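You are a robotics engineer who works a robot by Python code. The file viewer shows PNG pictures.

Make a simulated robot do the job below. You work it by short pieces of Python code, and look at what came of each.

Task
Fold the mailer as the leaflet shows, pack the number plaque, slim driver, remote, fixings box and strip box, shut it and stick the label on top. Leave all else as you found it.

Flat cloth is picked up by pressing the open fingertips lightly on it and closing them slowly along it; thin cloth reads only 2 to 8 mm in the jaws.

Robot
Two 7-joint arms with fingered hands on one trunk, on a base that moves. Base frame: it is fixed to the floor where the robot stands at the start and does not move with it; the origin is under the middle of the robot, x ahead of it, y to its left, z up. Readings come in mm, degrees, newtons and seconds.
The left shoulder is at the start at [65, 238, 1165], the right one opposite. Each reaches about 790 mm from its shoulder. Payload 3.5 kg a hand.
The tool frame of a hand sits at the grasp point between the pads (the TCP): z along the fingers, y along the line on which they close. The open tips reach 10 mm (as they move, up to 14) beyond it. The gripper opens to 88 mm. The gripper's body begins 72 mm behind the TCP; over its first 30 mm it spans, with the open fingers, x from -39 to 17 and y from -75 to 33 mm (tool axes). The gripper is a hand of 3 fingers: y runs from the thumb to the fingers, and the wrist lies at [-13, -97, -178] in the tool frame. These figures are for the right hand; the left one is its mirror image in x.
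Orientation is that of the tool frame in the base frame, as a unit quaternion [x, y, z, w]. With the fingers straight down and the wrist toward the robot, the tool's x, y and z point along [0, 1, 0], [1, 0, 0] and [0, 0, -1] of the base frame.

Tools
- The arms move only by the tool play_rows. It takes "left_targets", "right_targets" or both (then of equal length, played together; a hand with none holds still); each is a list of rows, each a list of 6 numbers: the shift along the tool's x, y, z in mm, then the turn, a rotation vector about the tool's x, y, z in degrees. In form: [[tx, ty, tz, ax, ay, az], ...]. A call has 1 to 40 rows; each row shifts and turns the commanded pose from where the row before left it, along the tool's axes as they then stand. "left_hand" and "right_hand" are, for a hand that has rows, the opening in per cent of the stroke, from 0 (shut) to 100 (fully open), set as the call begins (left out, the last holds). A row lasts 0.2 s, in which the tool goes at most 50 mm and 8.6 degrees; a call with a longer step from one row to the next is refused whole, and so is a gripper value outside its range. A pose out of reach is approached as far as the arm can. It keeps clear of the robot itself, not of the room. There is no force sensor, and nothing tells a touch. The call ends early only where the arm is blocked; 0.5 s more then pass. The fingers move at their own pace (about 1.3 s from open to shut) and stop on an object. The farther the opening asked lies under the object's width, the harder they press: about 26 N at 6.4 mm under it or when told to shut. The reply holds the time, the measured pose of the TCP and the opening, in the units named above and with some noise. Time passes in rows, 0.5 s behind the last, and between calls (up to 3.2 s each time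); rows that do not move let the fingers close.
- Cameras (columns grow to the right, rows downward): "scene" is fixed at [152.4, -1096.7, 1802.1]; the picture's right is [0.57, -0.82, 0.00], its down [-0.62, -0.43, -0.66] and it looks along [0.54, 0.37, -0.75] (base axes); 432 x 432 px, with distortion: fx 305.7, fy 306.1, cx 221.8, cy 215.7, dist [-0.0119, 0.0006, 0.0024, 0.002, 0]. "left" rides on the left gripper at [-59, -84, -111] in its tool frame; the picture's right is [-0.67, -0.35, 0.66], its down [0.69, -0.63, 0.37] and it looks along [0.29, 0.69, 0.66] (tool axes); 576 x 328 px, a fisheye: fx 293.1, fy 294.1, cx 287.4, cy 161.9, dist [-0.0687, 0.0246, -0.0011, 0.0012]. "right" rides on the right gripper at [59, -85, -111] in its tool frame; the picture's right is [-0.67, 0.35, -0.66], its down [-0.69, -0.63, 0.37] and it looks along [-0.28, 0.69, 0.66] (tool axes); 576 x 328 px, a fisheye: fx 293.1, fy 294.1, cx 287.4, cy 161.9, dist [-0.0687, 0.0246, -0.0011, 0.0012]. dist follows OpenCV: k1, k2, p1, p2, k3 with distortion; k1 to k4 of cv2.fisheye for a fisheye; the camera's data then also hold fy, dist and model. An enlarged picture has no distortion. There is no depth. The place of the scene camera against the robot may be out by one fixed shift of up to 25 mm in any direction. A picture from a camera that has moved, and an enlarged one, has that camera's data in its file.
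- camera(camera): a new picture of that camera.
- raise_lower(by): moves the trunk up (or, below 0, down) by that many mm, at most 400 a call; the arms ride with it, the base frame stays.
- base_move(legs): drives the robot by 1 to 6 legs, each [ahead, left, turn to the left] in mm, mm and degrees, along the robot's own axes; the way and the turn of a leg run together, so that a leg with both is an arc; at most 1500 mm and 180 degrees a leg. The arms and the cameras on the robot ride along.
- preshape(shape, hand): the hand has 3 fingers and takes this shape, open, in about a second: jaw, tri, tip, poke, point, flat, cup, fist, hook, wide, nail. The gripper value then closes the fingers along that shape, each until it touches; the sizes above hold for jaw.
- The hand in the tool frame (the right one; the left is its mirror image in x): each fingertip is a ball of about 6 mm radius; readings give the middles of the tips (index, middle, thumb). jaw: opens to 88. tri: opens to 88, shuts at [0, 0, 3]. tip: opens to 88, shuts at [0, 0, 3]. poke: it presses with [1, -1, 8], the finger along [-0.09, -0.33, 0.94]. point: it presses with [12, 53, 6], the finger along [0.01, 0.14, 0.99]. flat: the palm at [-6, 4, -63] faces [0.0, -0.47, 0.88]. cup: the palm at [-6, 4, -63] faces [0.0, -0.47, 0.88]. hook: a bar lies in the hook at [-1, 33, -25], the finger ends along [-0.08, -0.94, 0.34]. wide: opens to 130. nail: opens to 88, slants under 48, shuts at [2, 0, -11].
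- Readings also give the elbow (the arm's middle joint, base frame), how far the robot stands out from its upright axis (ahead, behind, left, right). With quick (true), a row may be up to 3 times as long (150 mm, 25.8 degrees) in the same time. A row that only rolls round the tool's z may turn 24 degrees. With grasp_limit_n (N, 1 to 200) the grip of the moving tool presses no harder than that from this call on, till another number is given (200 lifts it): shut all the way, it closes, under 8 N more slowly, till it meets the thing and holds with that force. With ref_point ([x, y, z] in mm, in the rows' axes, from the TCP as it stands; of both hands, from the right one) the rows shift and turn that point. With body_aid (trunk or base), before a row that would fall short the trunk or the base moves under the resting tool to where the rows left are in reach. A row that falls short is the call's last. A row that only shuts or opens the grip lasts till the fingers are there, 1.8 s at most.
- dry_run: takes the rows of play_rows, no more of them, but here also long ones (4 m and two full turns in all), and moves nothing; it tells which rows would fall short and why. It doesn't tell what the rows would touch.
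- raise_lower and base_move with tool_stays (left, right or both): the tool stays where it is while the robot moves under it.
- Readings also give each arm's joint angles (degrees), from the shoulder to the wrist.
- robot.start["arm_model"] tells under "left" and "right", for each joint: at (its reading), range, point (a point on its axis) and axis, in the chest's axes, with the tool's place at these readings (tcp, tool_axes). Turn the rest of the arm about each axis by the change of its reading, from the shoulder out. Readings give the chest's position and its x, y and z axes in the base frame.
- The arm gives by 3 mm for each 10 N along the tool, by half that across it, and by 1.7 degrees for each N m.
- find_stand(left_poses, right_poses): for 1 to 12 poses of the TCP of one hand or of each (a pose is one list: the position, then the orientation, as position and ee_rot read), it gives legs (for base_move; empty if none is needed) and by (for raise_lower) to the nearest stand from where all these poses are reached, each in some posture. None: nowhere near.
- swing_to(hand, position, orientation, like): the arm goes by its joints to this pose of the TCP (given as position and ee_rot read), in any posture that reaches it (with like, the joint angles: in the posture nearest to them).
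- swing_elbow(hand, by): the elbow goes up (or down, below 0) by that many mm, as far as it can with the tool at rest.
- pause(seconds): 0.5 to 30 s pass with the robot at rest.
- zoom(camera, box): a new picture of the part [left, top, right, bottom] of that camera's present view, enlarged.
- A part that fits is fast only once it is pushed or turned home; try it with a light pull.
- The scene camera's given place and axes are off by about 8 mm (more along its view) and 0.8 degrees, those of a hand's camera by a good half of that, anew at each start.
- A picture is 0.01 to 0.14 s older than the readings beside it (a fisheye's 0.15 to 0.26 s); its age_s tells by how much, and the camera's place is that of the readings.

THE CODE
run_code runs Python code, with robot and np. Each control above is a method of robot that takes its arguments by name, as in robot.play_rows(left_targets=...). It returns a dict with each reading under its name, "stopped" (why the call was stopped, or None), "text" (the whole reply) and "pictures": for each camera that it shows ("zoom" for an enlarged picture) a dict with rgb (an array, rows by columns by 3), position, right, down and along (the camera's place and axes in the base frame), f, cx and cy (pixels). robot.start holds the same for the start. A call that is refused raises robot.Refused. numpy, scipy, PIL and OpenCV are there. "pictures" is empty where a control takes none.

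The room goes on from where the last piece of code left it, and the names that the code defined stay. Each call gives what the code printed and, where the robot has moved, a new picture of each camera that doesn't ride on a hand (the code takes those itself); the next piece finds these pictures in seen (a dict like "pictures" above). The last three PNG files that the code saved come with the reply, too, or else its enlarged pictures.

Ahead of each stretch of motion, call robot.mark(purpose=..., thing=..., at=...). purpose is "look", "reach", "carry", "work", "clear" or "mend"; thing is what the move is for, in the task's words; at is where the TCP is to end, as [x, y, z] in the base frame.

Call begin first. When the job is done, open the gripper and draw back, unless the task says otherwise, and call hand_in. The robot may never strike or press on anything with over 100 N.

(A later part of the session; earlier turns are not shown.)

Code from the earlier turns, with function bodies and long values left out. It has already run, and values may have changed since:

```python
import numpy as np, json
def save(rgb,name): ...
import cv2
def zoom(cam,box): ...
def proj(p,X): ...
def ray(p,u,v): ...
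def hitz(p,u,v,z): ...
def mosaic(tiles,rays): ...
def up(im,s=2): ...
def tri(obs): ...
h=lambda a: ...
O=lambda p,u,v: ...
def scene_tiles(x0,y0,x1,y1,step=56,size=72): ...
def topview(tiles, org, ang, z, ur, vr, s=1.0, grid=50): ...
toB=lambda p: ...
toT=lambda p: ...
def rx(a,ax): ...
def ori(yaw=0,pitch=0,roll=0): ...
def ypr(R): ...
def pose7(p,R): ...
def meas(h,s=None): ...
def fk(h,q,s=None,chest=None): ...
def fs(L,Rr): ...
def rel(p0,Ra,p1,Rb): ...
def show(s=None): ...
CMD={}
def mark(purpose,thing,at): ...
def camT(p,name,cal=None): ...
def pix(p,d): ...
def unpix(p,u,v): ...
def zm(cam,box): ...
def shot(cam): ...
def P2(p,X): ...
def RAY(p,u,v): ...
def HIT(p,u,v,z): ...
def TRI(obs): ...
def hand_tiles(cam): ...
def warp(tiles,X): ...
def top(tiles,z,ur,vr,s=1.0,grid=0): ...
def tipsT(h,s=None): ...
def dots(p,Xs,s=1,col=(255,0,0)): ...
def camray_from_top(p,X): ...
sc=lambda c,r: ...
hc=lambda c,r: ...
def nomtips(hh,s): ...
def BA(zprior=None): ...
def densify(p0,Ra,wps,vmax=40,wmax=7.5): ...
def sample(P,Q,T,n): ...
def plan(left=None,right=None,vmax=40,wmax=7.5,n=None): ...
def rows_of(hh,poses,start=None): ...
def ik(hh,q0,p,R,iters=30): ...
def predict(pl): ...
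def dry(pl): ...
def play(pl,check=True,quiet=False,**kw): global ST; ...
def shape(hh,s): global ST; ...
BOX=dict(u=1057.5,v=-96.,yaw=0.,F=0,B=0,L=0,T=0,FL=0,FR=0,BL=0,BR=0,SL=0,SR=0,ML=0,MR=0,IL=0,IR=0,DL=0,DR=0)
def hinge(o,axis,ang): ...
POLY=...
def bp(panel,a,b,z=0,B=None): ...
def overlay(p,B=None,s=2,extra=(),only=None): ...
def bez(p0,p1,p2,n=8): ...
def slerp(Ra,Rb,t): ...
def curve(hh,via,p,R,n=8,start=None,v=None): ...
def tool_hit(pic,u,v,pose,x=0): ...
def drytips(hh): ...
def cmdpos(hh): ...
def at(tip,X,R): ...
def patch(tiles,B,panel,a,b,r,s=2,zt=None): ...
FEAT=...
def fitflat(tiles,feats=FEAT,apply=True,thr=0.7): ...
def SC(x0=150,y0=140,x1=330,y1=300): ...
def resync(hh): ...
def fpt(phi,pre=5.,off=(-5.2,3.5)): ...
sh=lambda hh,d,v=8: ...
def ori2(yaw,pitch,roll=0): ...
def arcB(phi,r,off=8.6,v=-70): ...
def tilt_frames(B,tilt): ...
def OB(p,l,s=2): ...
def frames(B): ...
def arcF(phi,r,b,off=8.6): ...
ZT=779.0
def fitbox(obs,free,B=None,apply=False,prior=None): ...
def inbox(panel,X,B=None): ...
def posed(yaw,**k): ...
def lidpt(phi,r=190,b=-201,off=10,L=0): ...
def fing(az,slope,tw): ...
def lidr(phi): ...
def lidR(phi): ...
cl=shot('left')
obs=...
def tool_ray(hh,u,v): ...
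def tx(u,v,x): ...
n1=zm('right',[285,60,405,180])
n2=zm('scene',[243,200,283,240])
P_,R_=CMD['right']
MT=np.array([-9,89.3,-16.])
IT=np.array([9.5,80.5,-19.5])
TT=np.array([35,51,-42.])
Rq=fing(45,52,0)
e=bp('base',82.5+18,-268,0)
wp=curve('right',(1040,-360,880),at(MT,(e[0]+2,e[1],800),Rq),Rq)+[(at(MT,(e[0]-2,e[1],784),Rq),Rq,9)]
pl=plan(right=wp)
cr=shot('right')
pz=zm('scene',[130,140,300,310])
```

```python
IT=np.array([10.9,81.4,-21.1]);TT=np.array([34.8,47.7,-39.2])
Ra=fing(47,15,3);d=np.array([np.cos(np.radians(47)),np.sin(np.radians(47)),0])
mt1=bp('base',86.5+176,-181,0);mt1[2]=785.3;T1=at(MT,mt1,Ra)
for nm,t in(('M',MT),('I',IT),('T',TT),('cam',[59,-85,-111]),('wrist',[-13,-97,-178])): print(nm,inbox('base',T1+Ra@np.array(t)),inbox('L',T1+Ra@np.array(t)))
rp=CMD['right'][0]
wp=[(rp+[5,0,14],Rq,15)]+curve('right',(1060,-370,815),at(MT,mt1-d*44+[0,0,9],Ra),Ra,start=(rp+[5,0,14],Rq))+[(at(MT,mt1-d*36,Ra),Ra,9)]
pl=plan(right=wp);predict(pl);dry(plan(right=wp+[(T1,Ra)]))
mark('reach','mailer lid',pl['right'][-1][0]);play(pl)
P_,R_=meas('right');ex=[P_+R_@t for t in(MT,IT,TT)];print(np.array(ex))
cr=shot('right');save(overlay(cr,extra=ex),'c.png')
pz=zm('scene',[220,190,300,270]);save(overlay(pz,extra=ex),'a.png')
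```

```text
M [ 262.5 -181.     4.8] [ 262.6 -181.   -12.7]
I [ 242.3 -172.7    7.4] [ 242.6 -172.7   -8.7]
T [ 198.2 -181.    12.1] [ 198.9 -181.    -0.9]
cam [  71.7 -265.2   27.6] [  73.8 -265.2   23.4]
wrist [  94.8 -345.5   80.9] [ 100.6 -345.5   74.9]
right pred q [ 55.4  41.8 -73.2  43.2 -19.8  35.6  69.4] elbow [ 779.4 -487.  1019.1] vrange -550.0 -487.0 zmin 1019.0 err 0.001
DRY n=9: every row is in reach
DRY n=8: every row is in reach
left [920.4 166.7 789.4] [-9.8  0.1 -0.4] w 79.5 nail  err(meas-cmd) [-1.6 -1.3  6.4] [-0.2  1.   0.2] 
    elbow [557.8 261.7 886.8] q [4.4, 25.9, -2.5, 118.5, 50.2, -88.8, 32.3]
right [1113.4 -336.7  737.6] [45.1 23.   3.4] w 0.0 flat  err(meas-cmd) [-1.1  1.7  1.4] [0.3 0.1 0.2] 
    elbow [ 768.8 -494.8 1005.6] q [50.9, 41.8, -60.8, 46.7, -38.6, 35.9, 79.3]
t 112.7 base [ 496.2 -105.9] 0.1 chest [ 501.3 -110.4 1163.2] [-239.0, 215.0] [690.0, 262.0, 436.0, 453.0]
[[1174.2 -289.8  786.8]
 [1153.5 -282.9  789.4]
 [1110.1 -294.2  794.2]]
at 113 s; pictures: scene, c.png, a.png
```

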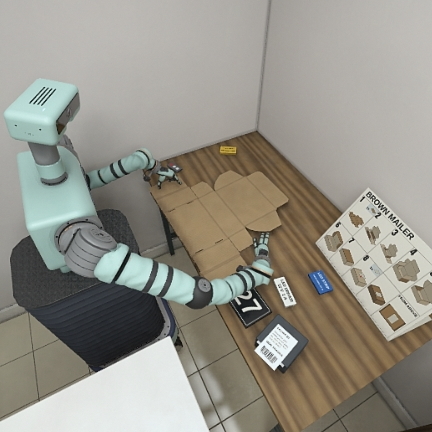

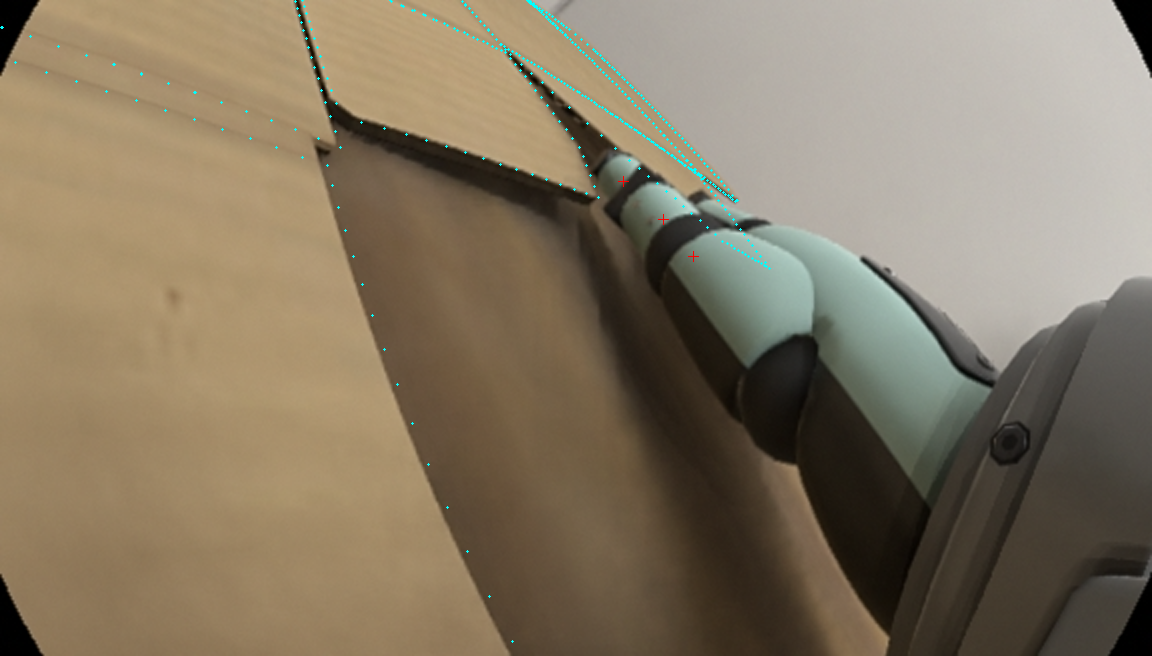

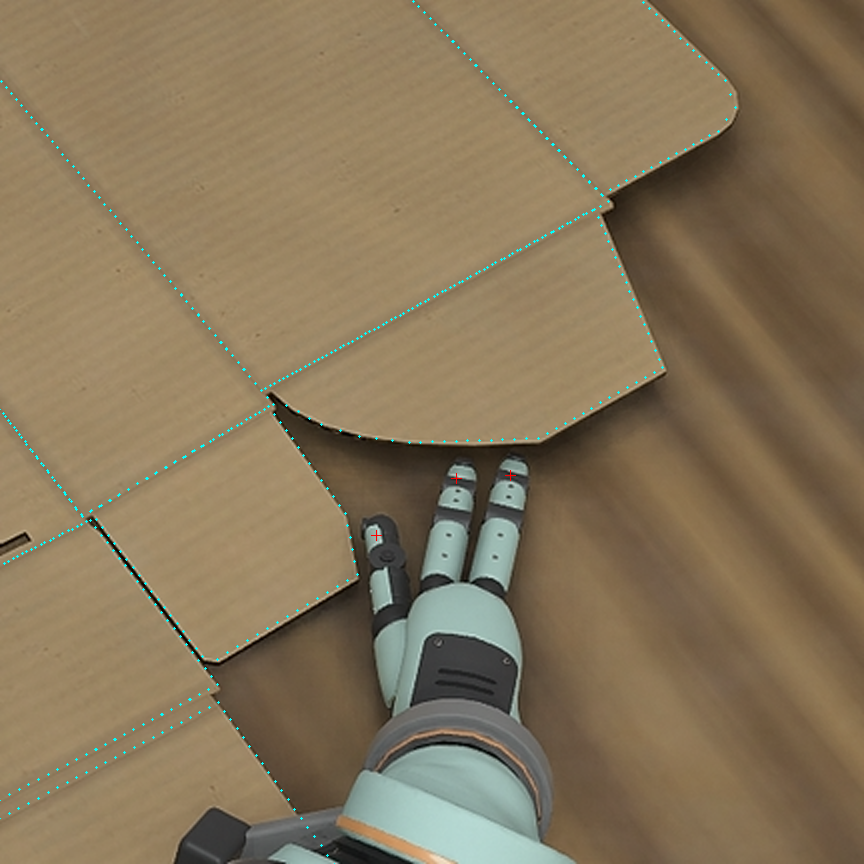

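```python
Ra=fing(48,14,-2)
mt1=bp('base',268,-187,0);mt1[2]=784
T1=at(MT,mt1,Ra)
wp=[(at(MT,mt1-d*27,Ra),Ra,6),(T1,Ra,9)]
def lidR(phi): return fing(np.interp(phi,[8,25,60,90,105],[48,50,66,86,92]),np.interp(phi,[8,25,45],[14,6,3]),np.interp(phi,[8,25,60],[-2,0,8]))
def lidI(phi,L=-2): return bp('L',np.interp(phi,[8,22,60],[248,250,285]),np.interp(phi,[8,22,60],[-178.5,-176,-158]),-9.5,dict(BOX,B=phi,L=L))
for ph in(10,13,16,19,22,25): wp.append((at(IT,lidI(ph),lidR(ph)),lidR(ph),10))
pl=plan(right=wp);mark('work','mailer back wall',pl['right'][-1][0]);play(pl)
P_,R_=meas('right');ex=[P_+R_@t for t in(MT,IT,TT)];print(np.array(ex))
B=dict(BOX,B=22,L=-2)
cr=shot('right');save(overlay(cr,B,extra=ex),'c.png')
pz=zm('scene',[180,130,320,270]);save(overlay(pz,B,extra=ex),'a.png')
```

```text
DRY n=11: every row is in reach
left [920.4 166.9 789.5] [-9.8  0.1 -0.4] w 79.5 nail  err(meas-cmd) [-1.6 -1.1  6.5] [-0.2  1.   0.2] 
    elbow [557.8 261.7 886.8] q [4.3, 25.9, -2.5, 118.5, 50.2, -88.8, 32.3]
right [1150.6 -311.7  781.5] [49.9 32.   0.5] w 80.5 flat  err(meas-cmd) [ 0.4 -0.3  3. ] [0.3 0.3 0.2] 
    elbow [ 787.9 -465.7 1007.7] q [54.0, 36.6, -54.1, 38.3, -36.7, 44.7, 66.1]
t 116.1 base [ 496.2 -105.9] 0.1 chest [ 502.1 -111.  1162.2] [-239.0, 215.0] [714.0, 262.0, 436.0, 429.0]
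[[1200.9 -266.1  842.4]
 [1179.6 -260.6  842.7]
 [1136.8 -274.6  840.3]]
at 117 s; pictures: scene, c.png, a.png
```

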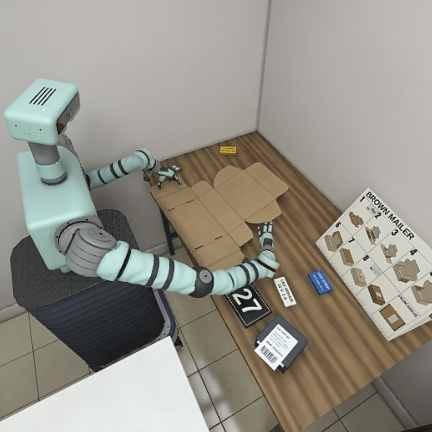

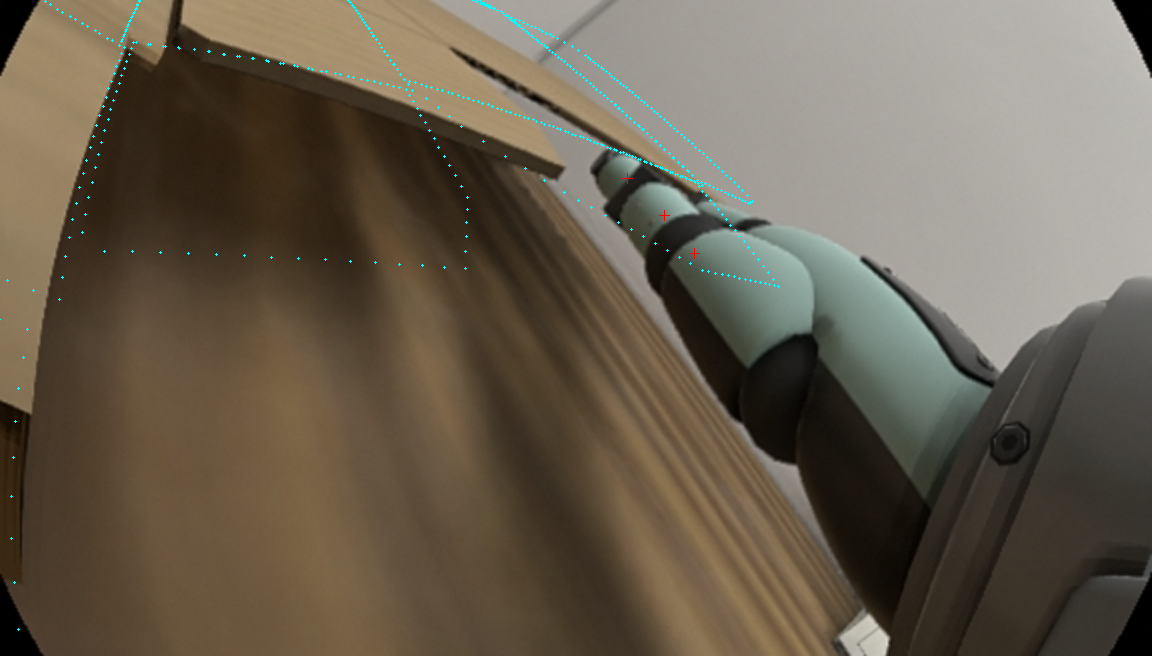

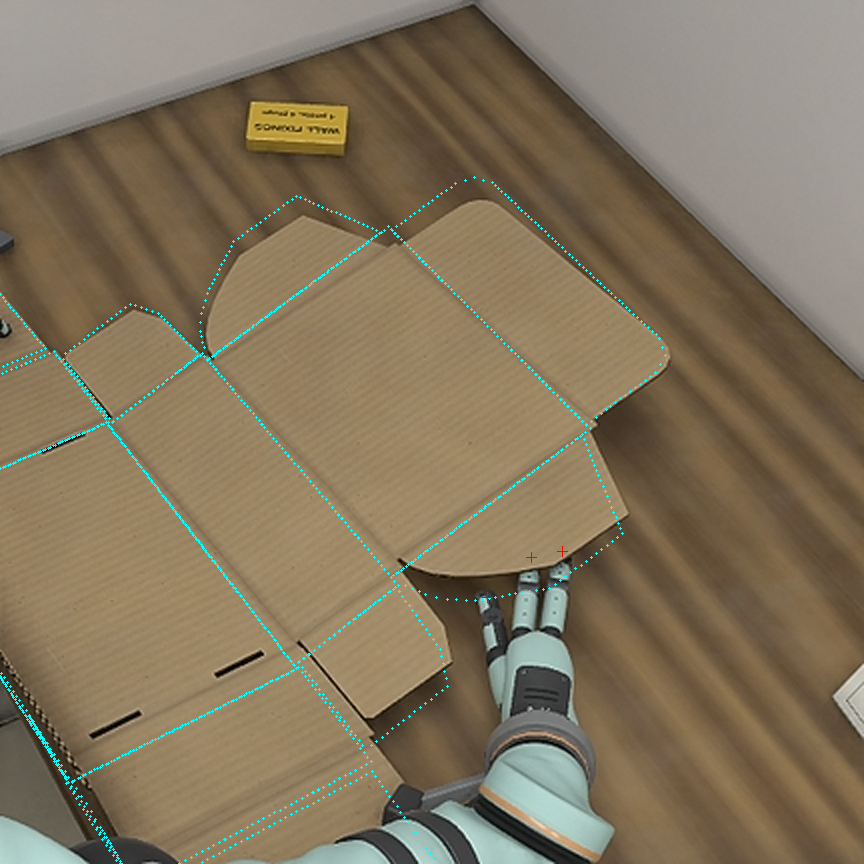

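```python
Rh=ori(-55,1);lp=CMD['left'][0]
hpt=bp('base',12,-20,0)
pl=plan(left=[(lp+[0,-2,14],CMD['left'][1],9),(lp+[5,-30,42],slerp(CMD['left'][1],Rh,.2),30),((hpt[0],hpt[1]+15,825),Rh,38),((hpt[0],hpt[1],806),Rh,14),((hpt[0],hpt[1],785),Rh,7)])
predict(pl)
mark('mend','mailer base',pl['left'][-1][0]);play(pl)
P_,R_=meas('right');ex=[P_+R_@t for t in(MT,IT,TT)]
B=dict(BOX,B=25,L=-2)
cr=shot('right');save(overlay(cr,B,extra=ex),'c.png')
pz=zm('scene',[140,130,320,310]);save(overlay(pz,B,extra=ex),'a.png')
```

```text
left pred q [ 29.7  10.  -31.9  97.7  53.6 -85.8  13.7] elbow [684.  153.2 890.7] vrange 153.0 268.0 zmin 885.0 err 0.001
DRY n=15: every row is in reach
left [ 940.1 -123.9  787.7] [-54.7   1.    0. ] w 76.2 nail  err(meas-cmd) [ 0.5 -3.2  2.7] [-0.  -0.1  0.3] 
    elbow [694.6 166.4 897.1] q [31.1, 12.6, -34.9, 99.4, 54.1, -84.8, 17.7]
right [1150.1 -312.4  779.7] [49.9 32.1  0.4] w 80.5 flat  err(meas-cmd) [-0.1 -1.1  1.2] [0.3 0.2 0.2] 
    elbow [ 788.1 -466.6 1010.6] q [53.9, 36.6, -54.1, 38.3, -36.7, 44.7, 66.0]
t 120.4 base [ 496.2 -105.9] 0.1 chest [ 503.9 -110.9 1162.6] [-239.0, 215.0] [715.0, 262.0, 337.0, 430.0]
at 121 s; pictures: scene, c.png, a.png
```

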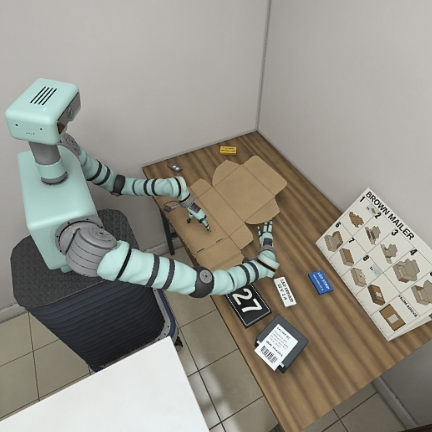

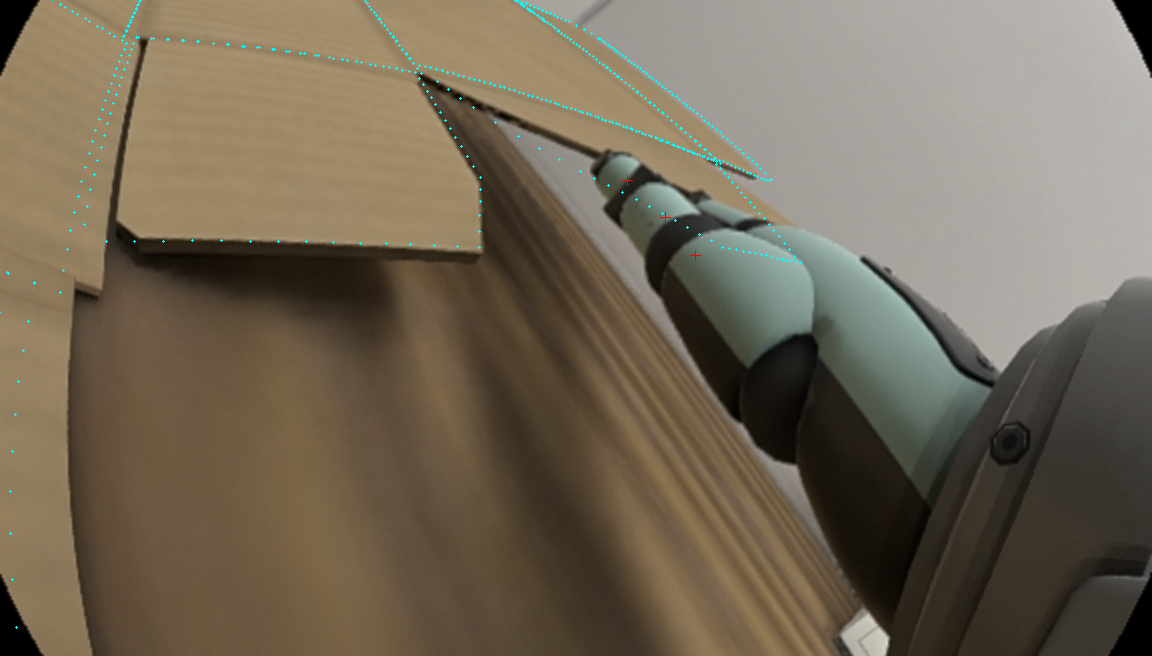

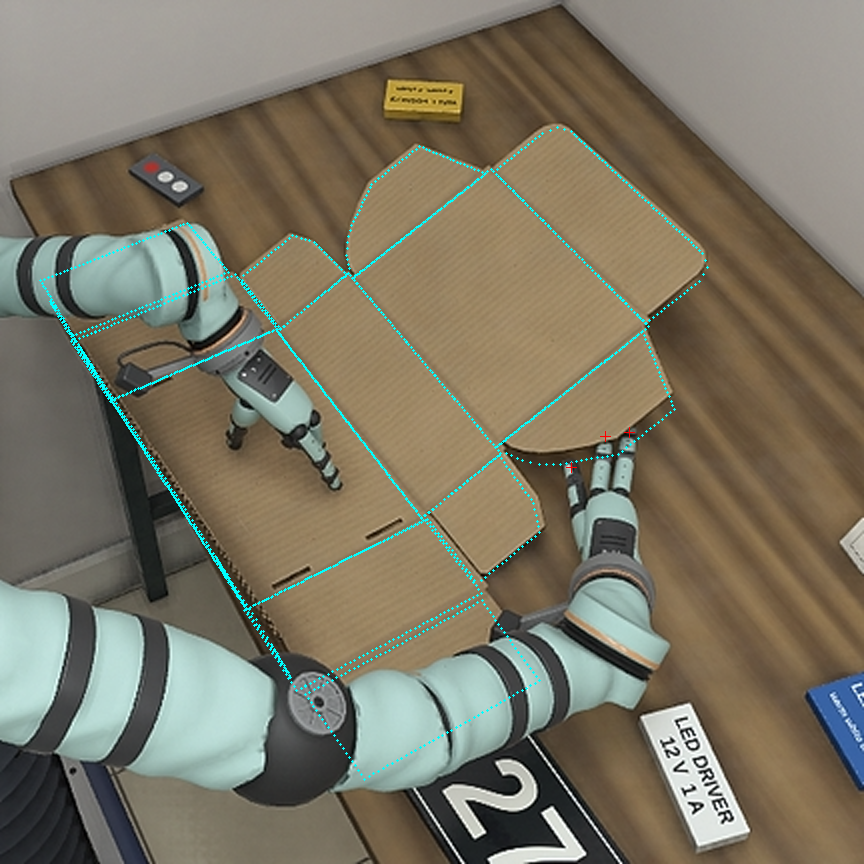

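```python
def lidR(phi): return fing(np.interp(phi,[25,38,60,90,105],[50,53,66,86,92]),np.interp(phi,[25,40],[6,2]),np.interp(phi,[25,38,60],[0,12,12]))
def lidI(phi,L=0): return bp('L',np.interp(phi,[25,38,65],[251,257,290]),np.interp(phi,[25,38,65],[-174,-173,-152]),-8.5,dict(BOX,B=phi,L=np.interp(phi,[25,60],[-2,L])))
wp=[(at(IT,lidI(ph),lidR(ph)),lidR(ph),14 if ph<45 else 24) for ph in np.arange(28,93,4)]
pl=plan(right=wp,left=[(CMD['left'][0]+[0,0,-2.5],CMD['left'][1],3,1),(CMD['left'][0]+[0,0,-2.5],CMD['left'][1],3,10)])
predict(pl)
mark('work','mailer back wall',pl['right'][-1][0]);play(pl)
P_,R_=meas('right');ex=[P_+R_@t for t in(MT,IT,TT)]
B=dict(BOX,B=88,L=5)
cr=shot('right');save(overlay(cr,B,extra=ex),'c.png');cl=shot('left');save(overlay(cl,B),'b.png')
pz=zm('scene',[130,110,310,290]);save(overlay(pz,B,extra=ex),'a.png')
```

```text
left pred q [ 31.   12.8 -35.   97.9  54.2 -83.1  15.9] elbow [692.9 165.5 896. ] vrange 165.0 165.0 zmin 896.0 err 0.001
right pred q [ 59.5  58.1 -62.7  66.1 -43.5  79.7  68.9] elbow [ 769.2 -548.5 1084.8] vrange -549.0 -470.0 zmin 1009.0 err 0.0
DRY n=11: every row is in reach
left [ 938.7 -123.1  788.8] [-54.9   1.6   0. ] w 73.5 nail  err(meas-cmd) [-0.9 -2.5  6.3] [-0.5 -0.4  0.1] 
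    elbow [694.6 166.4 897.1] q [31.2, 12.8, -34.8, 99.2, 54.5, -84.0, 16.9]
right [1017.2 -300.   920.3] [77.9 35.4 14.4] w 0.3 flat  err(meas-cmd) [-0.4  0.7  1.9] [ 0.3 -0.3 -0. ] 
    elbow [ 767.3 -552.1 1084.8] q [59.4, 58.7, -62.4, 67.6, -43.1, 78.8, 69.5]
t 124.0 base [ 496.2 -105.9] 0.1 chest [ 501.9 -111.2 1163.3] [-239.0, 215.0] [597.0, 262.0, 339.0, 508.0]
at 125 s; pictures: scene, c.png, b.png, a.png
```

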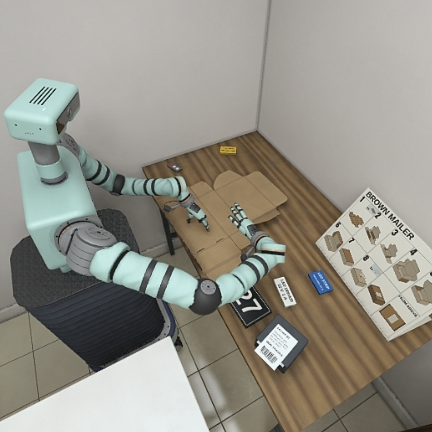

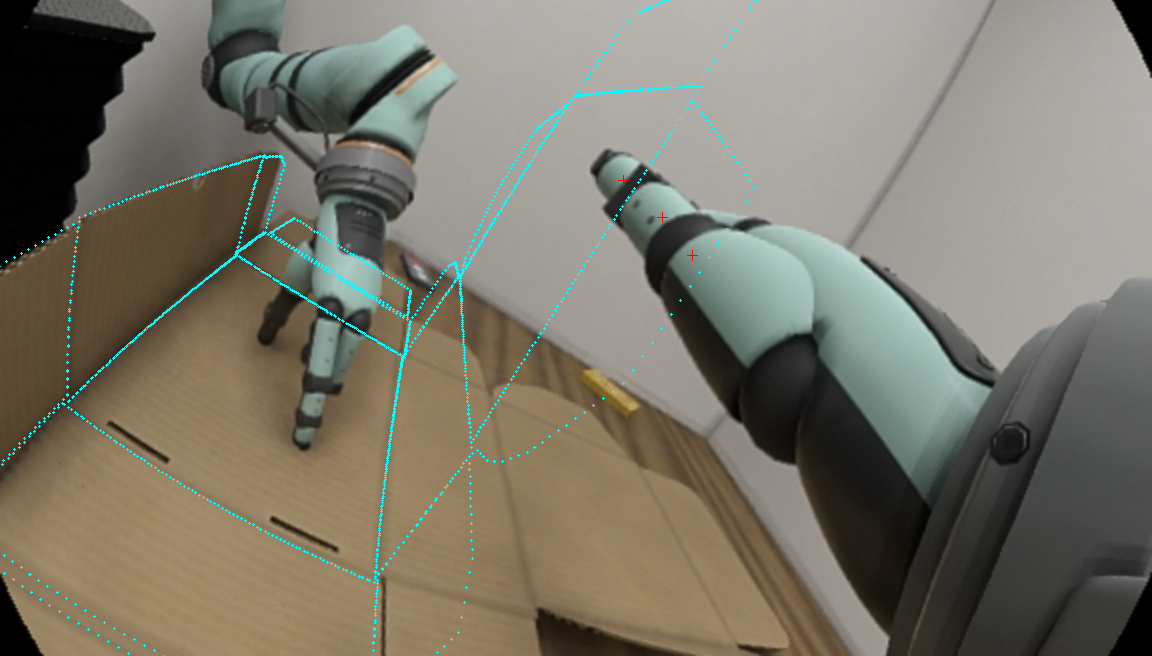

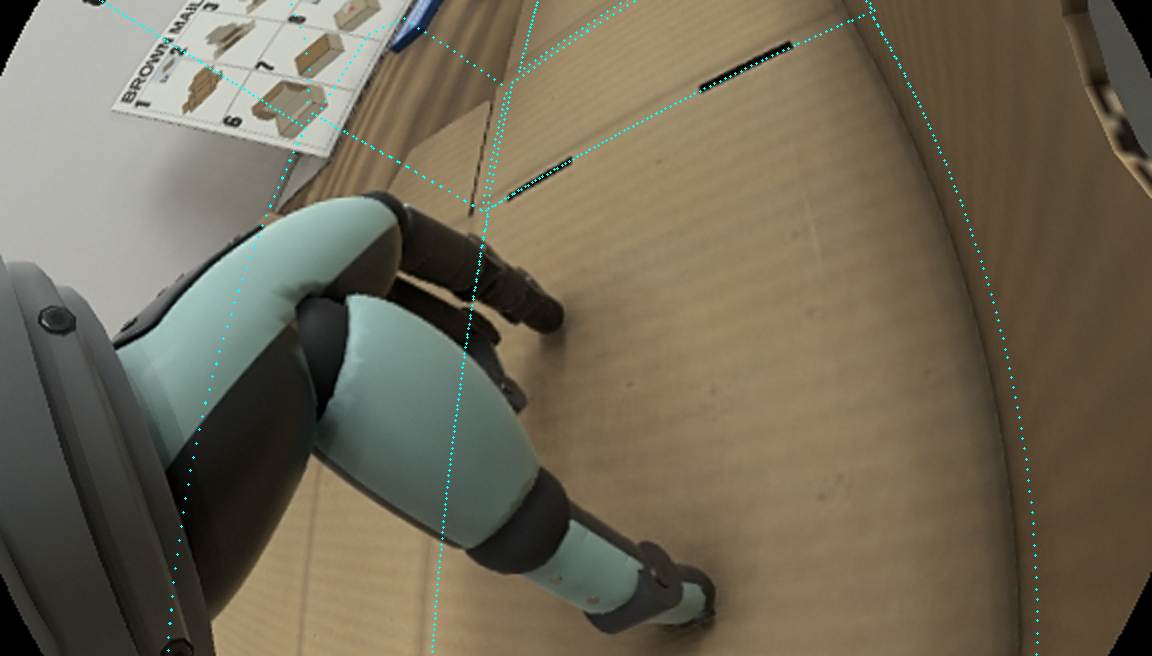

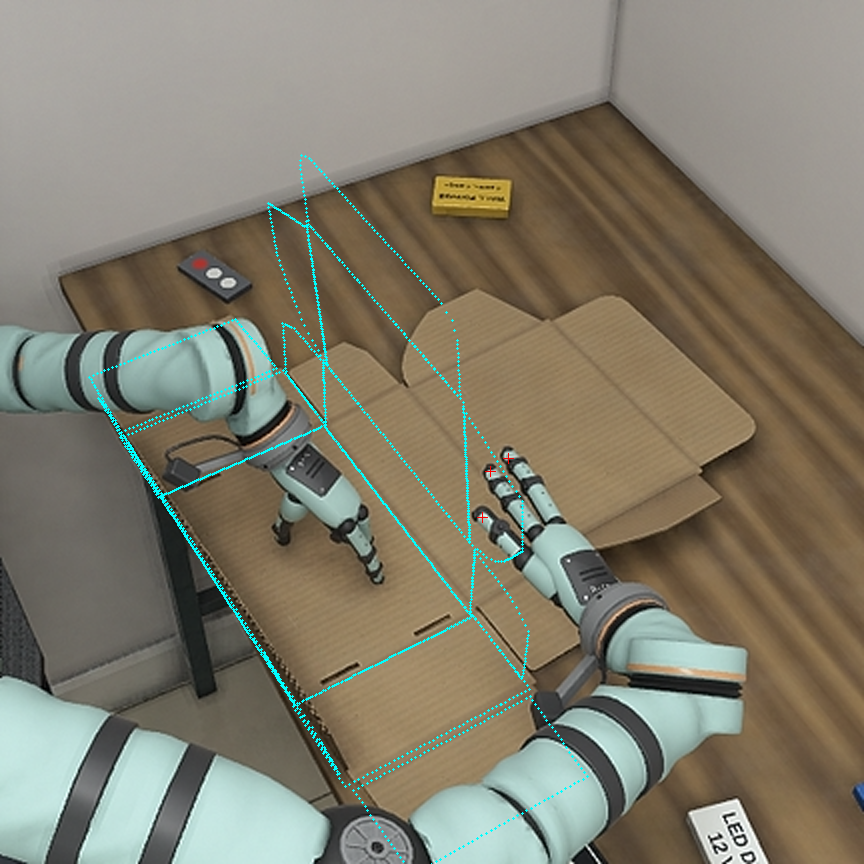

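```python
obs=OB(pz,[(476,290,'DL',310.5,201),(721,497,'DR',310.5,-201),(697,469,'L',345,-122.5),(340,672,'base',-46,-127),(432,625,'base',46,-127),(553,319,'L',345,122.5),(344,343,'BL',157,212.5)])
obs+=OB(cr,[(138,441,'base',-46,-127),(305,534,'base',46,-127),(540,611,'L',176,-122.5),(78,216,'F',-174.5,-130.5),(198,181,'F',-170,0)])
obs+=OB(cl,[(746,66,'base',-46,-127),(540,179,'base',46,-127)])
B=fitbox(obs,['u','v','yaw','B','L','DR','F'],dict(BOX,DR=40),apply=True)
print(bp('L',230,-122),bp('L',290,-122),bp('DR',250,-201))
save(overlay(zm('scene',[200,160,300,260])),'a.png')
```

```text
{'u': 928.4, 'v': -100.2, 'yaw': 4.6, 'B': 5.5, 'L': -2.3, 'DR': 38.0, 'F': 75.1} res [1.8 1.3 4.4 2.8 1.9 4.7 0.7 2.8 2.6 0.9 2.  1.7 3.9 3.6]
[1166.9 -203.5  791.9] [1226.7 -198.7  795.2] [1189.2 -264.3  841.3]
at 127 s; pictures: a.png
```

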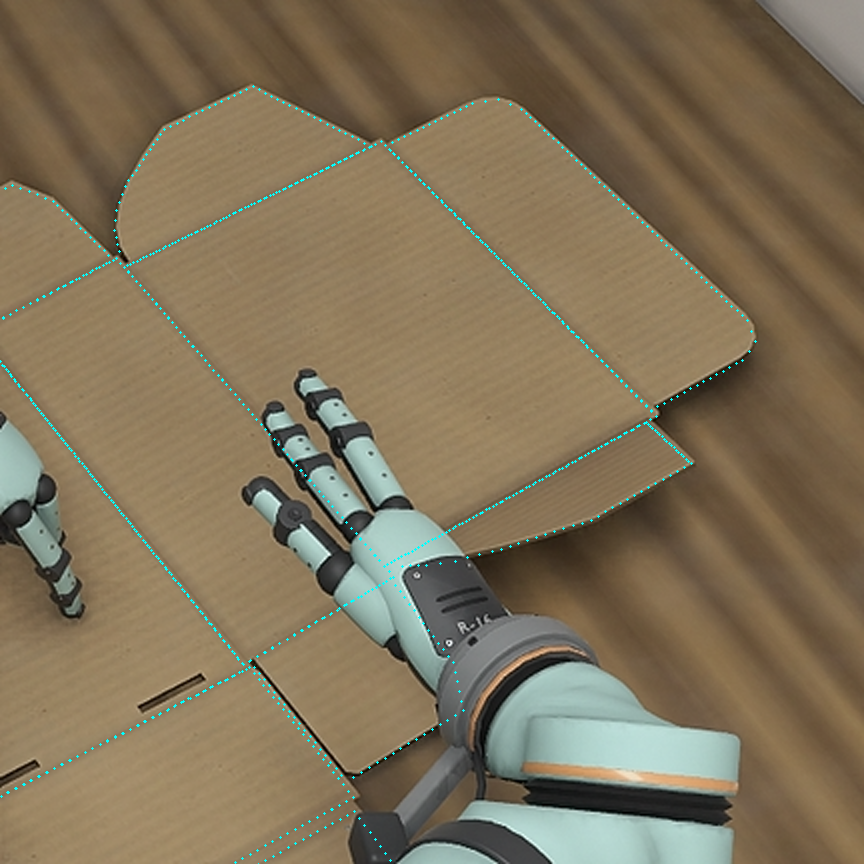

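```python
lcmd=CMD['left']
mark('mend','mailer lid',CMD['right'][0]+[0,0,-100])
ST=robot.raise_lower(by=-100,tool_stays='left')
print(ST['stopped'])
def resync(hh):
    p,R=meas(hh);CMD[hh]=(p,R)
    p2=cmdpos(hh);print(hh,'meas',p,'dry',p2)
    if np.linalg.norm(p2-p)<2.5: CMD[hh]=((p+p2)/2,R)
    elif hh=='left' or np.linalg.norm(p2-p)>6: CMD[hh]=(p2,R)
for hh in CMD: resync(hh)
show();print(ST['chest axes'])
az=55+BOX['yaw'];Ra=fing(az,13,-5);d=np.array([np.cos(np.radians(az)),np.sin(np.radians(az)),0])
mt1=bp('base',292,-96,0);mt1[2]=784.5;T1=at(MT,mt1,Ra)
for nm,t in(('M',MT),('I',IT),('T',TT),('thenar',[15,-25,-85]),('cam',[59,-85,-111]),('wrist',[-13,-97,-178])): print(nm,inbox('base',T1+Ra@np.array(t)),inbox('L',T1+Ra@np.array(t)))
pre=mt1-d*118
wp=curve('right',(1090,-380,850),at(MT,pre+[0,0,14],Ra),Ra)+[(at(MT,mt1-d*80+[0,0,5],Ra),Ra,25),(at(MT,mt1-d*45,Ra),Ra,20),(T1,Ra,12)]
pl=plan(right=wp);predict(pl);dry(pl)
for p,R in pl['right']: print(inbox('base',p+R@MT),inbox('base',p+R@TT),inbox('DR',p+R@MT))
```

```text
the arm was blocked; the commanded pose is now the measured one
left meas [ 942.2 -122.7  793.5] dry [ 942.2 -123.   793.9]
right meas [1018.7 -301.5  876.2] dry [1017.3 -301.3  875. ]
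STOPPED the arm was blocked; the commanded pose is now the measured one
left [ 942.2 -122.7  793.5] [-54.9   2.1   0.2] w 75.4 nail  err(meas-cmd) [ 0.   0.1 -0.2] [0. 0. 0.] 
    elbow [732.6 186.7 866.4] q [38.0, 18.0, -36.7, 109.1, 60.0, -91.8, 29.2]
right [1018.7 -301.5  876.2] [77.6 35.  15.3] w 0.3 flat  err(meas-cmd) [ 0.7 -0.1  0.6] [0. 0. 0.] 
    elbow [ 769.5 -561.2 1035.1] q [58.1, 61.9, -57.8, 73.4, -44.8, 76.8, 72.7]
t 129.6 base [ 496.4 -106. ] 0.1 chest [ 520.8 -109.3 1118.5] [-197.0, 257.0] [598.0, 262.0, 359.0, 521.0]
[[0.8708, -0.4584, -0.1776], [0.4659, 0.8848, 0.0006], [0.1569, -0.0832, 0.9841]]
M [292. -96.   4.] [292.  -96.  -10.8]
I [270.3 -92.6   3.6] [270.2 -92.6 -10.1]
T [ 229.  -111.     3.8] [ 229.1 -111.    -7.6]
thenar [ 197.2 -192.2   16.3] [ 197.9 -192.2    6.6]
cam [ 124.4 -222.1   10.8] [ 125.  -222.1    5.1]
wrist [ 158.3 -292.    72.4] [ 162.2 -292.    64.8]
right pred q [ 72.9  15.4 -62.5   2.  -42.2  63.   52.4] elbow [ 850.9 -331.3  991. ] vrange -558.0 -331.0 zmin 974.0 err 0.02
DRY n=12: right hand would fall short: row 12 (row 12: the arm is stretched; short by 12.0 mm and 0.0 degrees; the last pose is in reach with the trunk moved by -100.0 mm; with body_aid the robot looks for a place from which the rows are in reach)
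[ 131.9 -175.8  141.6] [  78.3 -211.8  145.5] [ 139.6 -247.8   73.9]
[ 160.3 -195.8  117.6] [ 103.4 -226.2  121. ] [ 166.7 -247.8   41.5]
[ 187.1 -204.3   85.2] [ 127.3 -228.8   87.6] [ 191.7 -233.7    9.6]
[ 209.1 -201.1   49.1] [ 147.3 -220.3   50.1] [ 211.6 -208.3  -17.9]
[ 226.3 -189.8   17.2] [ 163.4 -204.8   16.9] [ 227.1 -179.2  -36.8]
[ 240.1 -170.1   11.5] [ 177.2 -185.    11.2] [ 240.6 -159.6  -29.7]
[ 252.5 -152.4    7.4] [ 189.6 -167.4    7.2] [ 252.7 -142.8  -22.6]
[ 263.8 -136.3    4.6] [ 200.8 -151.3    4.4] [ 263.8 -128.1  -15.4]
[ 271.5 -125.2    4. ] [ 208.6 -140.2    3.8] [ 271.6 -118.7   -9.3]
[ 278.4 -115.5    4. ] [ 215.4 -130.4    3.8] [ 278.4 -110.8   -3.6]
[ 285.2 -105.7    4. ] [ 222.2 -120.7    3.8] [ 285.2 -102.8    2.1]
[292. -96.   4.] [ 229.  -111.     3.8] [292.  -94.9   7.8]
at 130 s; pictures: scene
```

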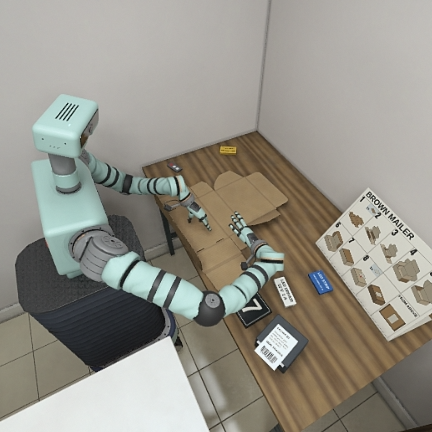

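```python
az=51+BOX['yaw'];Ra=fing(az,15,0)
def bz(a,b,z): q=bp('base',a,b,0);q[2]=z;return q
T1=at(MT,bz(283,-97,784.5),Ra)
for nm,t in(('M',MT),('I',IT),('T',TT),('thenar',[15,-25,-85]),('cam',[59,-85,-111]),('wrist',[-13,-97,-178])): print(nm,inbox('base',T1+Ra@np.array(t)),inbox('L',T1+Ra@np.array(t)))
wp=curve('right',at(MT,bz(205,-235,870),Ra),at(MT,bz(250,-205,797),Ra),Ra)+[(at(MT,bz(260,-170,787),Ra),Ra,25),(at(MT,bz(268,-140,784.5),Ra),Ra,20)]
Rh=ori(-55,1);lp=CMD['left'][0]
pl=plan(right=wp,left=[((lp[0],lp[1],783),Rh,4),((lp[0],lp[1],783),Rh,4,5)]);predict(pl)
ok=dry(plan(right=wp+[(T1,Ra,12)]))
for p,R in pl['right']: print(inbox('base',p+R@MT),inbox('base',p+R@TT),inbox('DR',p+R@MT),inbox('DR',p+R@IT))
```

```text
M [283. -97.   4.] [283.  -97.  -10.3]
I [261.7 -91.7   5.6] [261.8 -91.7  -7.6]
T [ 219.2 -106.2    9.1] [ 219.5 -106.2   -1.8]
thenar [ 181.2 -184.6   22.9] [ 182.3 -184.6   14. ]
cam [ 105.8 -207.7   23.3] [ 107.1 -207.7   18.7]
wrist [ 138.4 -282.    80.3] [ 142.7 -282.    73.8]
left pred q [ 38.1  17.4 -37.3 106.5  59.5 -90.7  28. ] elbow [731.5 182.6 864.5] vrange 183.0 184.0 zmin 865.0 err 0.0
right pred q [ 61.4  37.4 -60.7  42.7 -48.7  42.2  81.4] elbow [ 818.6 -458.   977.8] vrange -554.0 -458.0 zmin 978.0 err 0.0
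DRY n=12: every row is in reach
[ 130.8 -170.2  137.8] [  77.5 -206.6  142.5] [ 138.3 -241.    74.4] [ 117.4 -247.8   75.3]
[ 158.  -188.6  115.6] [ 101.7 -220.1  121. ] [ 164.3 -241.    44.4] [ 143.  -246.    46.4]
[ 186.  -202.7   90.2] [ 126.9 -228.5   96.1] [ 190.9 -235.6   14.5] [ 169.3 -238.7   17.6]
[ 212.9 -209.3   62.2] [ 151.5 -228.7   68.1] [ 216.2 -222.7  -12.7] [ 194.6 -223.6   -8.6]
[ 237.4 -208.7   33.2] [ 174.2 -221.6   38.7] [ 239.1 -203.5  -36.2] [ 217.7 -202.3  -31.2]
[ 252.6 -195.9   13.9] [ 188.8 -205.1   19. ] [ 253.2 -181.1  -44.2] [ 232.  -178.6  -38.8]
[ 258.5 -175.2    8. ] [ 194.7 -184.5   13.1] [ 258.8 -161.   -36.4] [ 237.6 -158.5  -30.9]
[ 263.4 -157.2    5.4] [ 199.6 -166.4   10.5] [ 263.5 -145.   -27.5] [ 242.4 -142.5  -22.1]
[ 268. -140.    4.] [ 204.2 -149.2    9.1] [ 268.  -130.4  -18.3] [ 246.8 -127.9  -12.8]
at 132 s; pictures: scene
```

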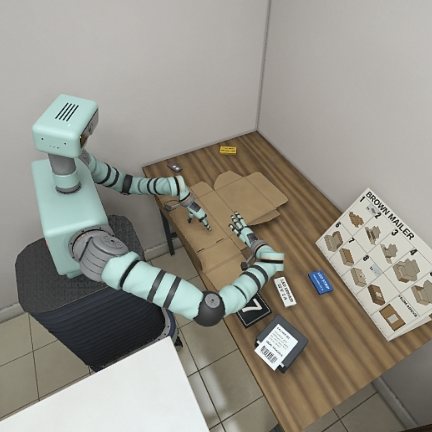

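```python
from matplotlib.path import Path as MPath
def pdist(X,B,skip=()):
    F=frames(B);best=(1e9,None)
    for k,pl_ in POLY.items():
        if k in skip: continue
        q=(np.linalg.inv(F[k])@np.r_[X,1])[:3];V=np.array(pl_,float)
        if MPath(V).contains_point(q[:2]): dd=abs(q[2])
        else:
            W=np.roll(V,-1,0);t=np.clip(((q[:2]-V)*(W-V)).sum(1)/((W-V)**2).sum(1),0,1);dd=np.hypot(np.linalg.norm(V+t[:,None]*(W-V)-q[:2],axis=1).min(),q[2])
        if dd<best[0]: best=(dd,k,q[2])
    return best
BODY={'cam':([62,-92,-118],19),'flange':([-13,-64,-134],42),'wrist':([-13,-97,-178],50),'palm':([-3,-15,-90],20)}
FLAT=dict(BODY,M=(MT,6),I=(IT,6),T=(TT,7),tmcp=([27,10,-58],10),thenar=([18,-15,-78],14),mcp=([9,28,-63],9))
def clear(model,p,R,B,hh='right',thr=8,skip=()):
    out=[]
    for n,(t,r) in model.items():
        t=np.array(t,float)*([1,1,1] if hh=='right' else [-1,1,1]);X=p+R@t
        b=pdist(X,B,skip);dd=b[0]-r-1.3
        if dd<thr: out.append('%s-%s %.0f%s'%(n,b[1],dd,'+' if b[2]>0 else '-'))
        if X[0]>845-r and X[2]-r-ZT<min(thr,3): out.append('%s-table %.0f'%(n,X[2]-r-ZT))
    return ', '.join(out)
def lidR(phi): return fing(BOX['yaw']+np.interp(phi,[9,20,45,85,105],[51,54,68,90,92]),np.interp(phi,[9,25,45],[17,12,8]),np.interp(phi,[9,20,40],[-9,-5,5]))
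def lidT(phi,L=0): return bp('L',np.interp(phi,[9,25,70],[220,226,255]),np.interp(phi,[9,25,70],[-106,-102,-100]),-8.6,dict(BOX,B=phi,L=np.interp(phi,[20,60],[-2,L])))
Rb=fing(az,16,-6)
wp2=[(at(MT,bz(274,-122,785),Ra),Ra,12),(at(MT,bz(278,-111,789),Rb),Rb,7),(at(TT,lidT(8),lidR(8)),lidR(8),8)]
phs=[5,7,8]
for ph in np.r_[11:30:3,32:97:4]: wp2.append((at(TT,lidT(ph),lidR(ph)),lidR(ph),12 if ph<25 else 22));phs.append(ph)
for w,ph in zip(wp2,phs): print(ph,clear(FLAT,w[0],w[1],dict(BOX,B=ph,L=np.interp(ph,[20,60],[-2,0]))))
dry(plan(right=wp+wp2))
```

```text
Traceback (most recent call last):
  File "code66", line 2, in <module>
    from matplotlib.path import Path as MPath
ModuleNotFoundError: No module named 'matplotlib'
at 132 s; pictures: none, as the robot has not moved
```

```python
def pdist(X,B,skip=(),F=None):
    F=F or frames(B);best=(1e9,None,0)
    for k,pl_ in POLY.items():
        if k in skip: continue
        q=(np.linalg.inv(F[k])@np.r_[X,1])[:3]
        e=cv2.pointPolygonTest(np.float32(pl_).reshape(-1,1,2),(float(q[0]),float(q[1])),True)
        dd=abs(q[2]) if e>=0 else np.hypot(e,q[2])
        if dd<best[0]: best=(dd,k,q[2])
    return best
BODY={'cam':([62,-92,-118],19),'flange':([-13,-64,-134],42),'wrist':([-13,-97,-178],50),'palm':([-3,-15,-90],20)}
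FLAT=dict(BODY,M=(MT,6),I=(IT,6),T=(TT,7),tmcp=([27,10,-58],10),thenar=([18,-15,-78],14),mcp=([9,28,-63],9))
def clear(model,p,R,B,hh='right',thr=8,skip=()):
    out=[];F=frames(B)
    for n,(t,r) in model.items():
        t=np.array(t,float)*([1,1,1] if hh=='right' else [-1,1,1]);X=p+R@t
        b=pdist(X,B,skip,F);dd=b[0]-r-1.3
        if dd<thr: out.append('%s-%s %.0f%s'%(n,b[1],dd,'+' if b[2]>0 else '-'))
        if X[0]>845-r and X[2]-r-ZT<min(thr,3): out.append('%s-table %.0f'%(n,X[2]-r-ZT))
    return ', '.join(out)
def lidR(phi): return fing(BOX['yaw']+np.interp(phi,[9,20,45,85,105],[51,54,68,90,92]),np.interp(phi,[9,25,45],[17,12,8]),np.interp(phi,[9,20,40],[-9,-5,5]))
def lidT(phi,L=0): return bp('L',np.interp(phi,[9,25,70],[220,226,255]),np.interp(phi,[9,25,70],[-106,-102,-100]),-8.6,dict(BOX,B=phi,L=np.interp(phi,[20,60],[-2,L])))
Rb=fing(az,16,-6)
wp2=[(at(MT,bz(274,-122,785),Ra),Ra,12),(at(MT,bz(278,-111,789),Rb),Rb,7),(at(TT,lidT(8),lidR(8)),lidR(8),8)]
phs=[5,7,8]
for ph in np.r_[11:30:3,32:97:4]: wp2.append((at(TT,lidT(ph),lidR(ph)),lidR(ph),12 if ph<25 else 22));phs.append(ph)
for w,ph in zip(wp2,phs): print(ph,clear(FLAT,w[0],w[1],dict(BOX,B=ph,L=np.interp(ph,[20,60],[-2,0]))))
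dry(plan(right=wp+wp2))
```

```text
5 cam-IR 8+, M-L 1-, M-table 0, I-L -2-, I-table 2, T-DR -3-, thenar-BR 3+, mcp-DR 7-
7 M-L 4-, I-L 2-, T-L -4-, thenar-BR 5+, mcp-DR 2-
8 cam-BR 6+, palm-DR 4-, I-L 7-, I-table 3, T-L 0-, T-table 3, tmcp-DR 3-, mcp-DR -7-
11 palm-DR 3-, T-L 0-, tmcp-DR 2-, thenar-DR 8-, mcp-DR -6-
14 palm-DR 3-, T-L 0-, tmcp-DR 2-, thenar-DR 7-, mcp-DR -5-
17 palm-DR 4-, T-L 0-, tmcp-DR 2-, thenar-DR 7-, mcp-DR -4-
20 palm-DR 5-, T-L 0-, tmcp-DR 2-, thenar-DR 7-, mcp-DR -3-
23 palm-DR 7-, T-L 0-, tmcp-DR 2-, thenar-DR 8-, mcp-DR -2-
26 T-L 0-, tmcp-DR 2-, mcp-DR -1-
29 T-L 0-, tmcp-DR 2-, mcp-DR 1-
32 T-L 0-, tmcp-DR 3-, mcp-DR 2-
36 T-L 0-, tmcp-DR 3-, mcp-DR 5-
40 T-L 0-, tmcp-DR 4-, mcp-DR 7-
44 T-L 0-, tmcp-DR 5-
48 T-L 0-, tmcp-DR 5-
52 T-L 0-, tmcp-DR 6-
56 T-L 0-, tmcp-DR 6-
60 T-L 0-, tmcp-DR 7-
64 T-L 0-
68 T-L 0-
72 T-L 0-
76 T-L 0-
80 T-L 0-
84 T-L 0-
88 T-L 0-
92 T-L 0-
96 T-L 0-
DRY n=25: every row is in reach
at 134 s; pictures: scene
```

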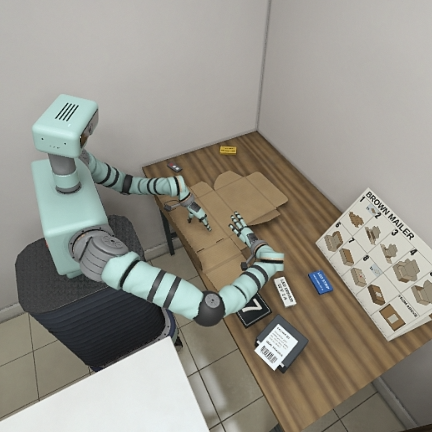

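```python
mark('reach','mailer lid',pl['right'][-1][0]);play(pl,quiet=True)
i32=phs.index(32)
pl=plan(right=wp2[:i32+1]);mark('work','mailer back wall',pl['right'][-1][0]);play(pl)
P_,R_=meas('right');ex=[P_+R_@t for t in(MT,IT,TT)]
B=dict(BOX,B=32,L=-1)
cr=shot('right');save(overlay(cr,B,extra=ex),'c.png')
pz=zm('scene',[150,130,310,290]);save(overlay(pz,B,extra=ex),'a.png')
```

```text
DRY n=9: every row is in reach
DRY n=9: every row is in reach
left [ 942.  -122.7  789.6] [-55.1   0.5  -0.1] w 79.7 nail  err(meas-cmd) [-0.2  0.1  6.6] [ 0.4  0.4 -0.1] 
    elbow [734.1 182.7 865.8] q [38.8, 17.7, -37.2, 107.5, 60.9, -92.7, 29.5]
right [1171.2 -220.5  787.7] [64.2 27.2  1.4] w 80.7 flat  err(meas-cmd) [ 1.2  0.3 -3.2] [-0.1  0.3 -0.3] 
    elbow [ 842.7 -419.8 1001.8] q [69.4, 31.9, -61.6, 34.6, -48.8, 55.0, 75.0]
t 139.3 base [ 496.2 -105.9] 0.1 chest [ 519.6 -109.2 1120. ] [-197.0, 257.0] [726.0, 262.0, 357.0, 377.0]
at 140 s; pictures: scene, c.png, a.png
```

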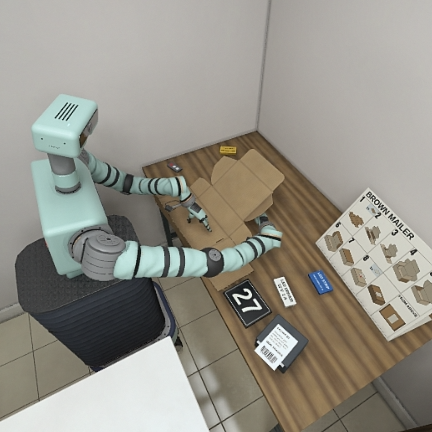

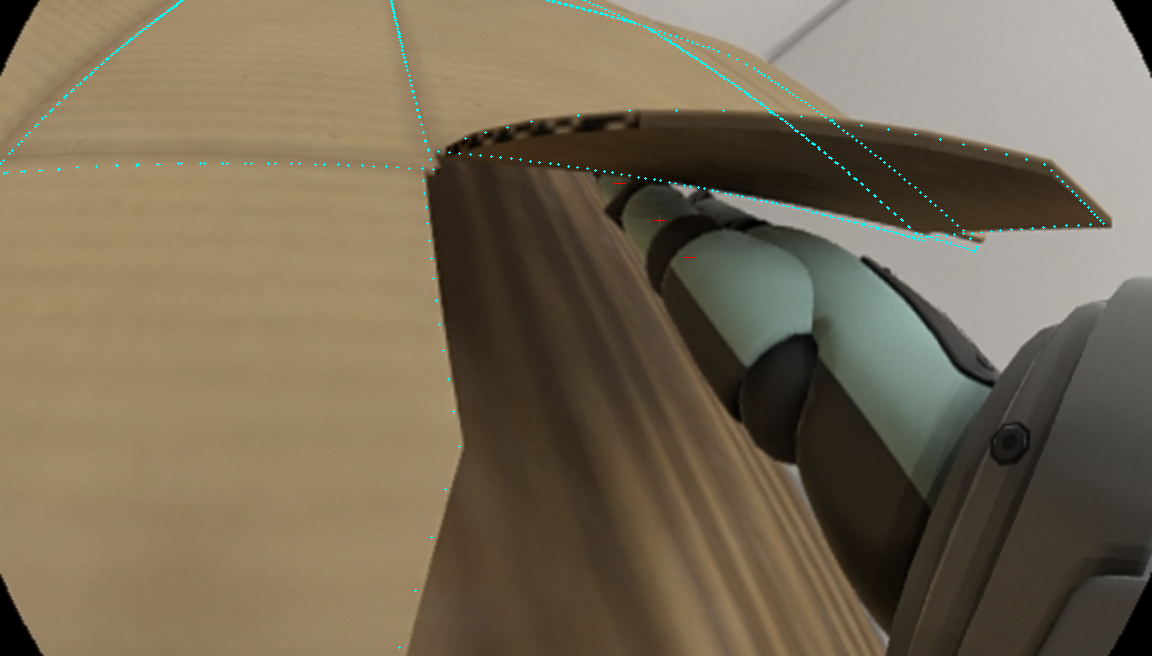

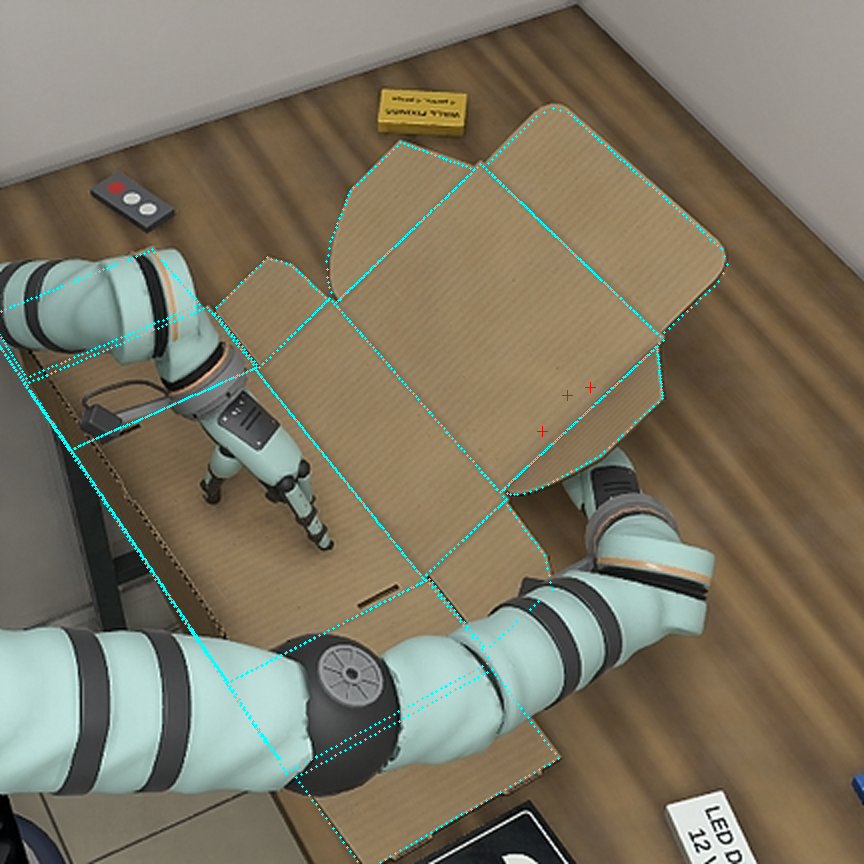

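```python
BOX.update(B=33,L=-1)
B=fitbox(OB(pz,[(125,499,'F',-170,0)]),['F'],dict(BOX,F=100))
p1=zm('scene',[120,170,230,280]);save(overlay(p1,B),'a.png');cl=shot('left');save(overlay(cl,B),'b.png')
P,_=fk('left',ST['left_joint angles']);print(P)
```

```text
{'F': 85.8} res [2.7]
[[ 555.    65.8 1114.2]
 [ 567.8  131.9 1116.1]
 [ 611.8  153.5 1040.2]
 [ 733.8  183.3  868.4]
 [ 798.   114.1  885.9]
 [ 893.5  -33.5  968.8]
 [ 912.7  -61.1  925.2]
 [ 939.6 -121.9  792. ]]
at 142 s; pictures: a.png, b.png
```

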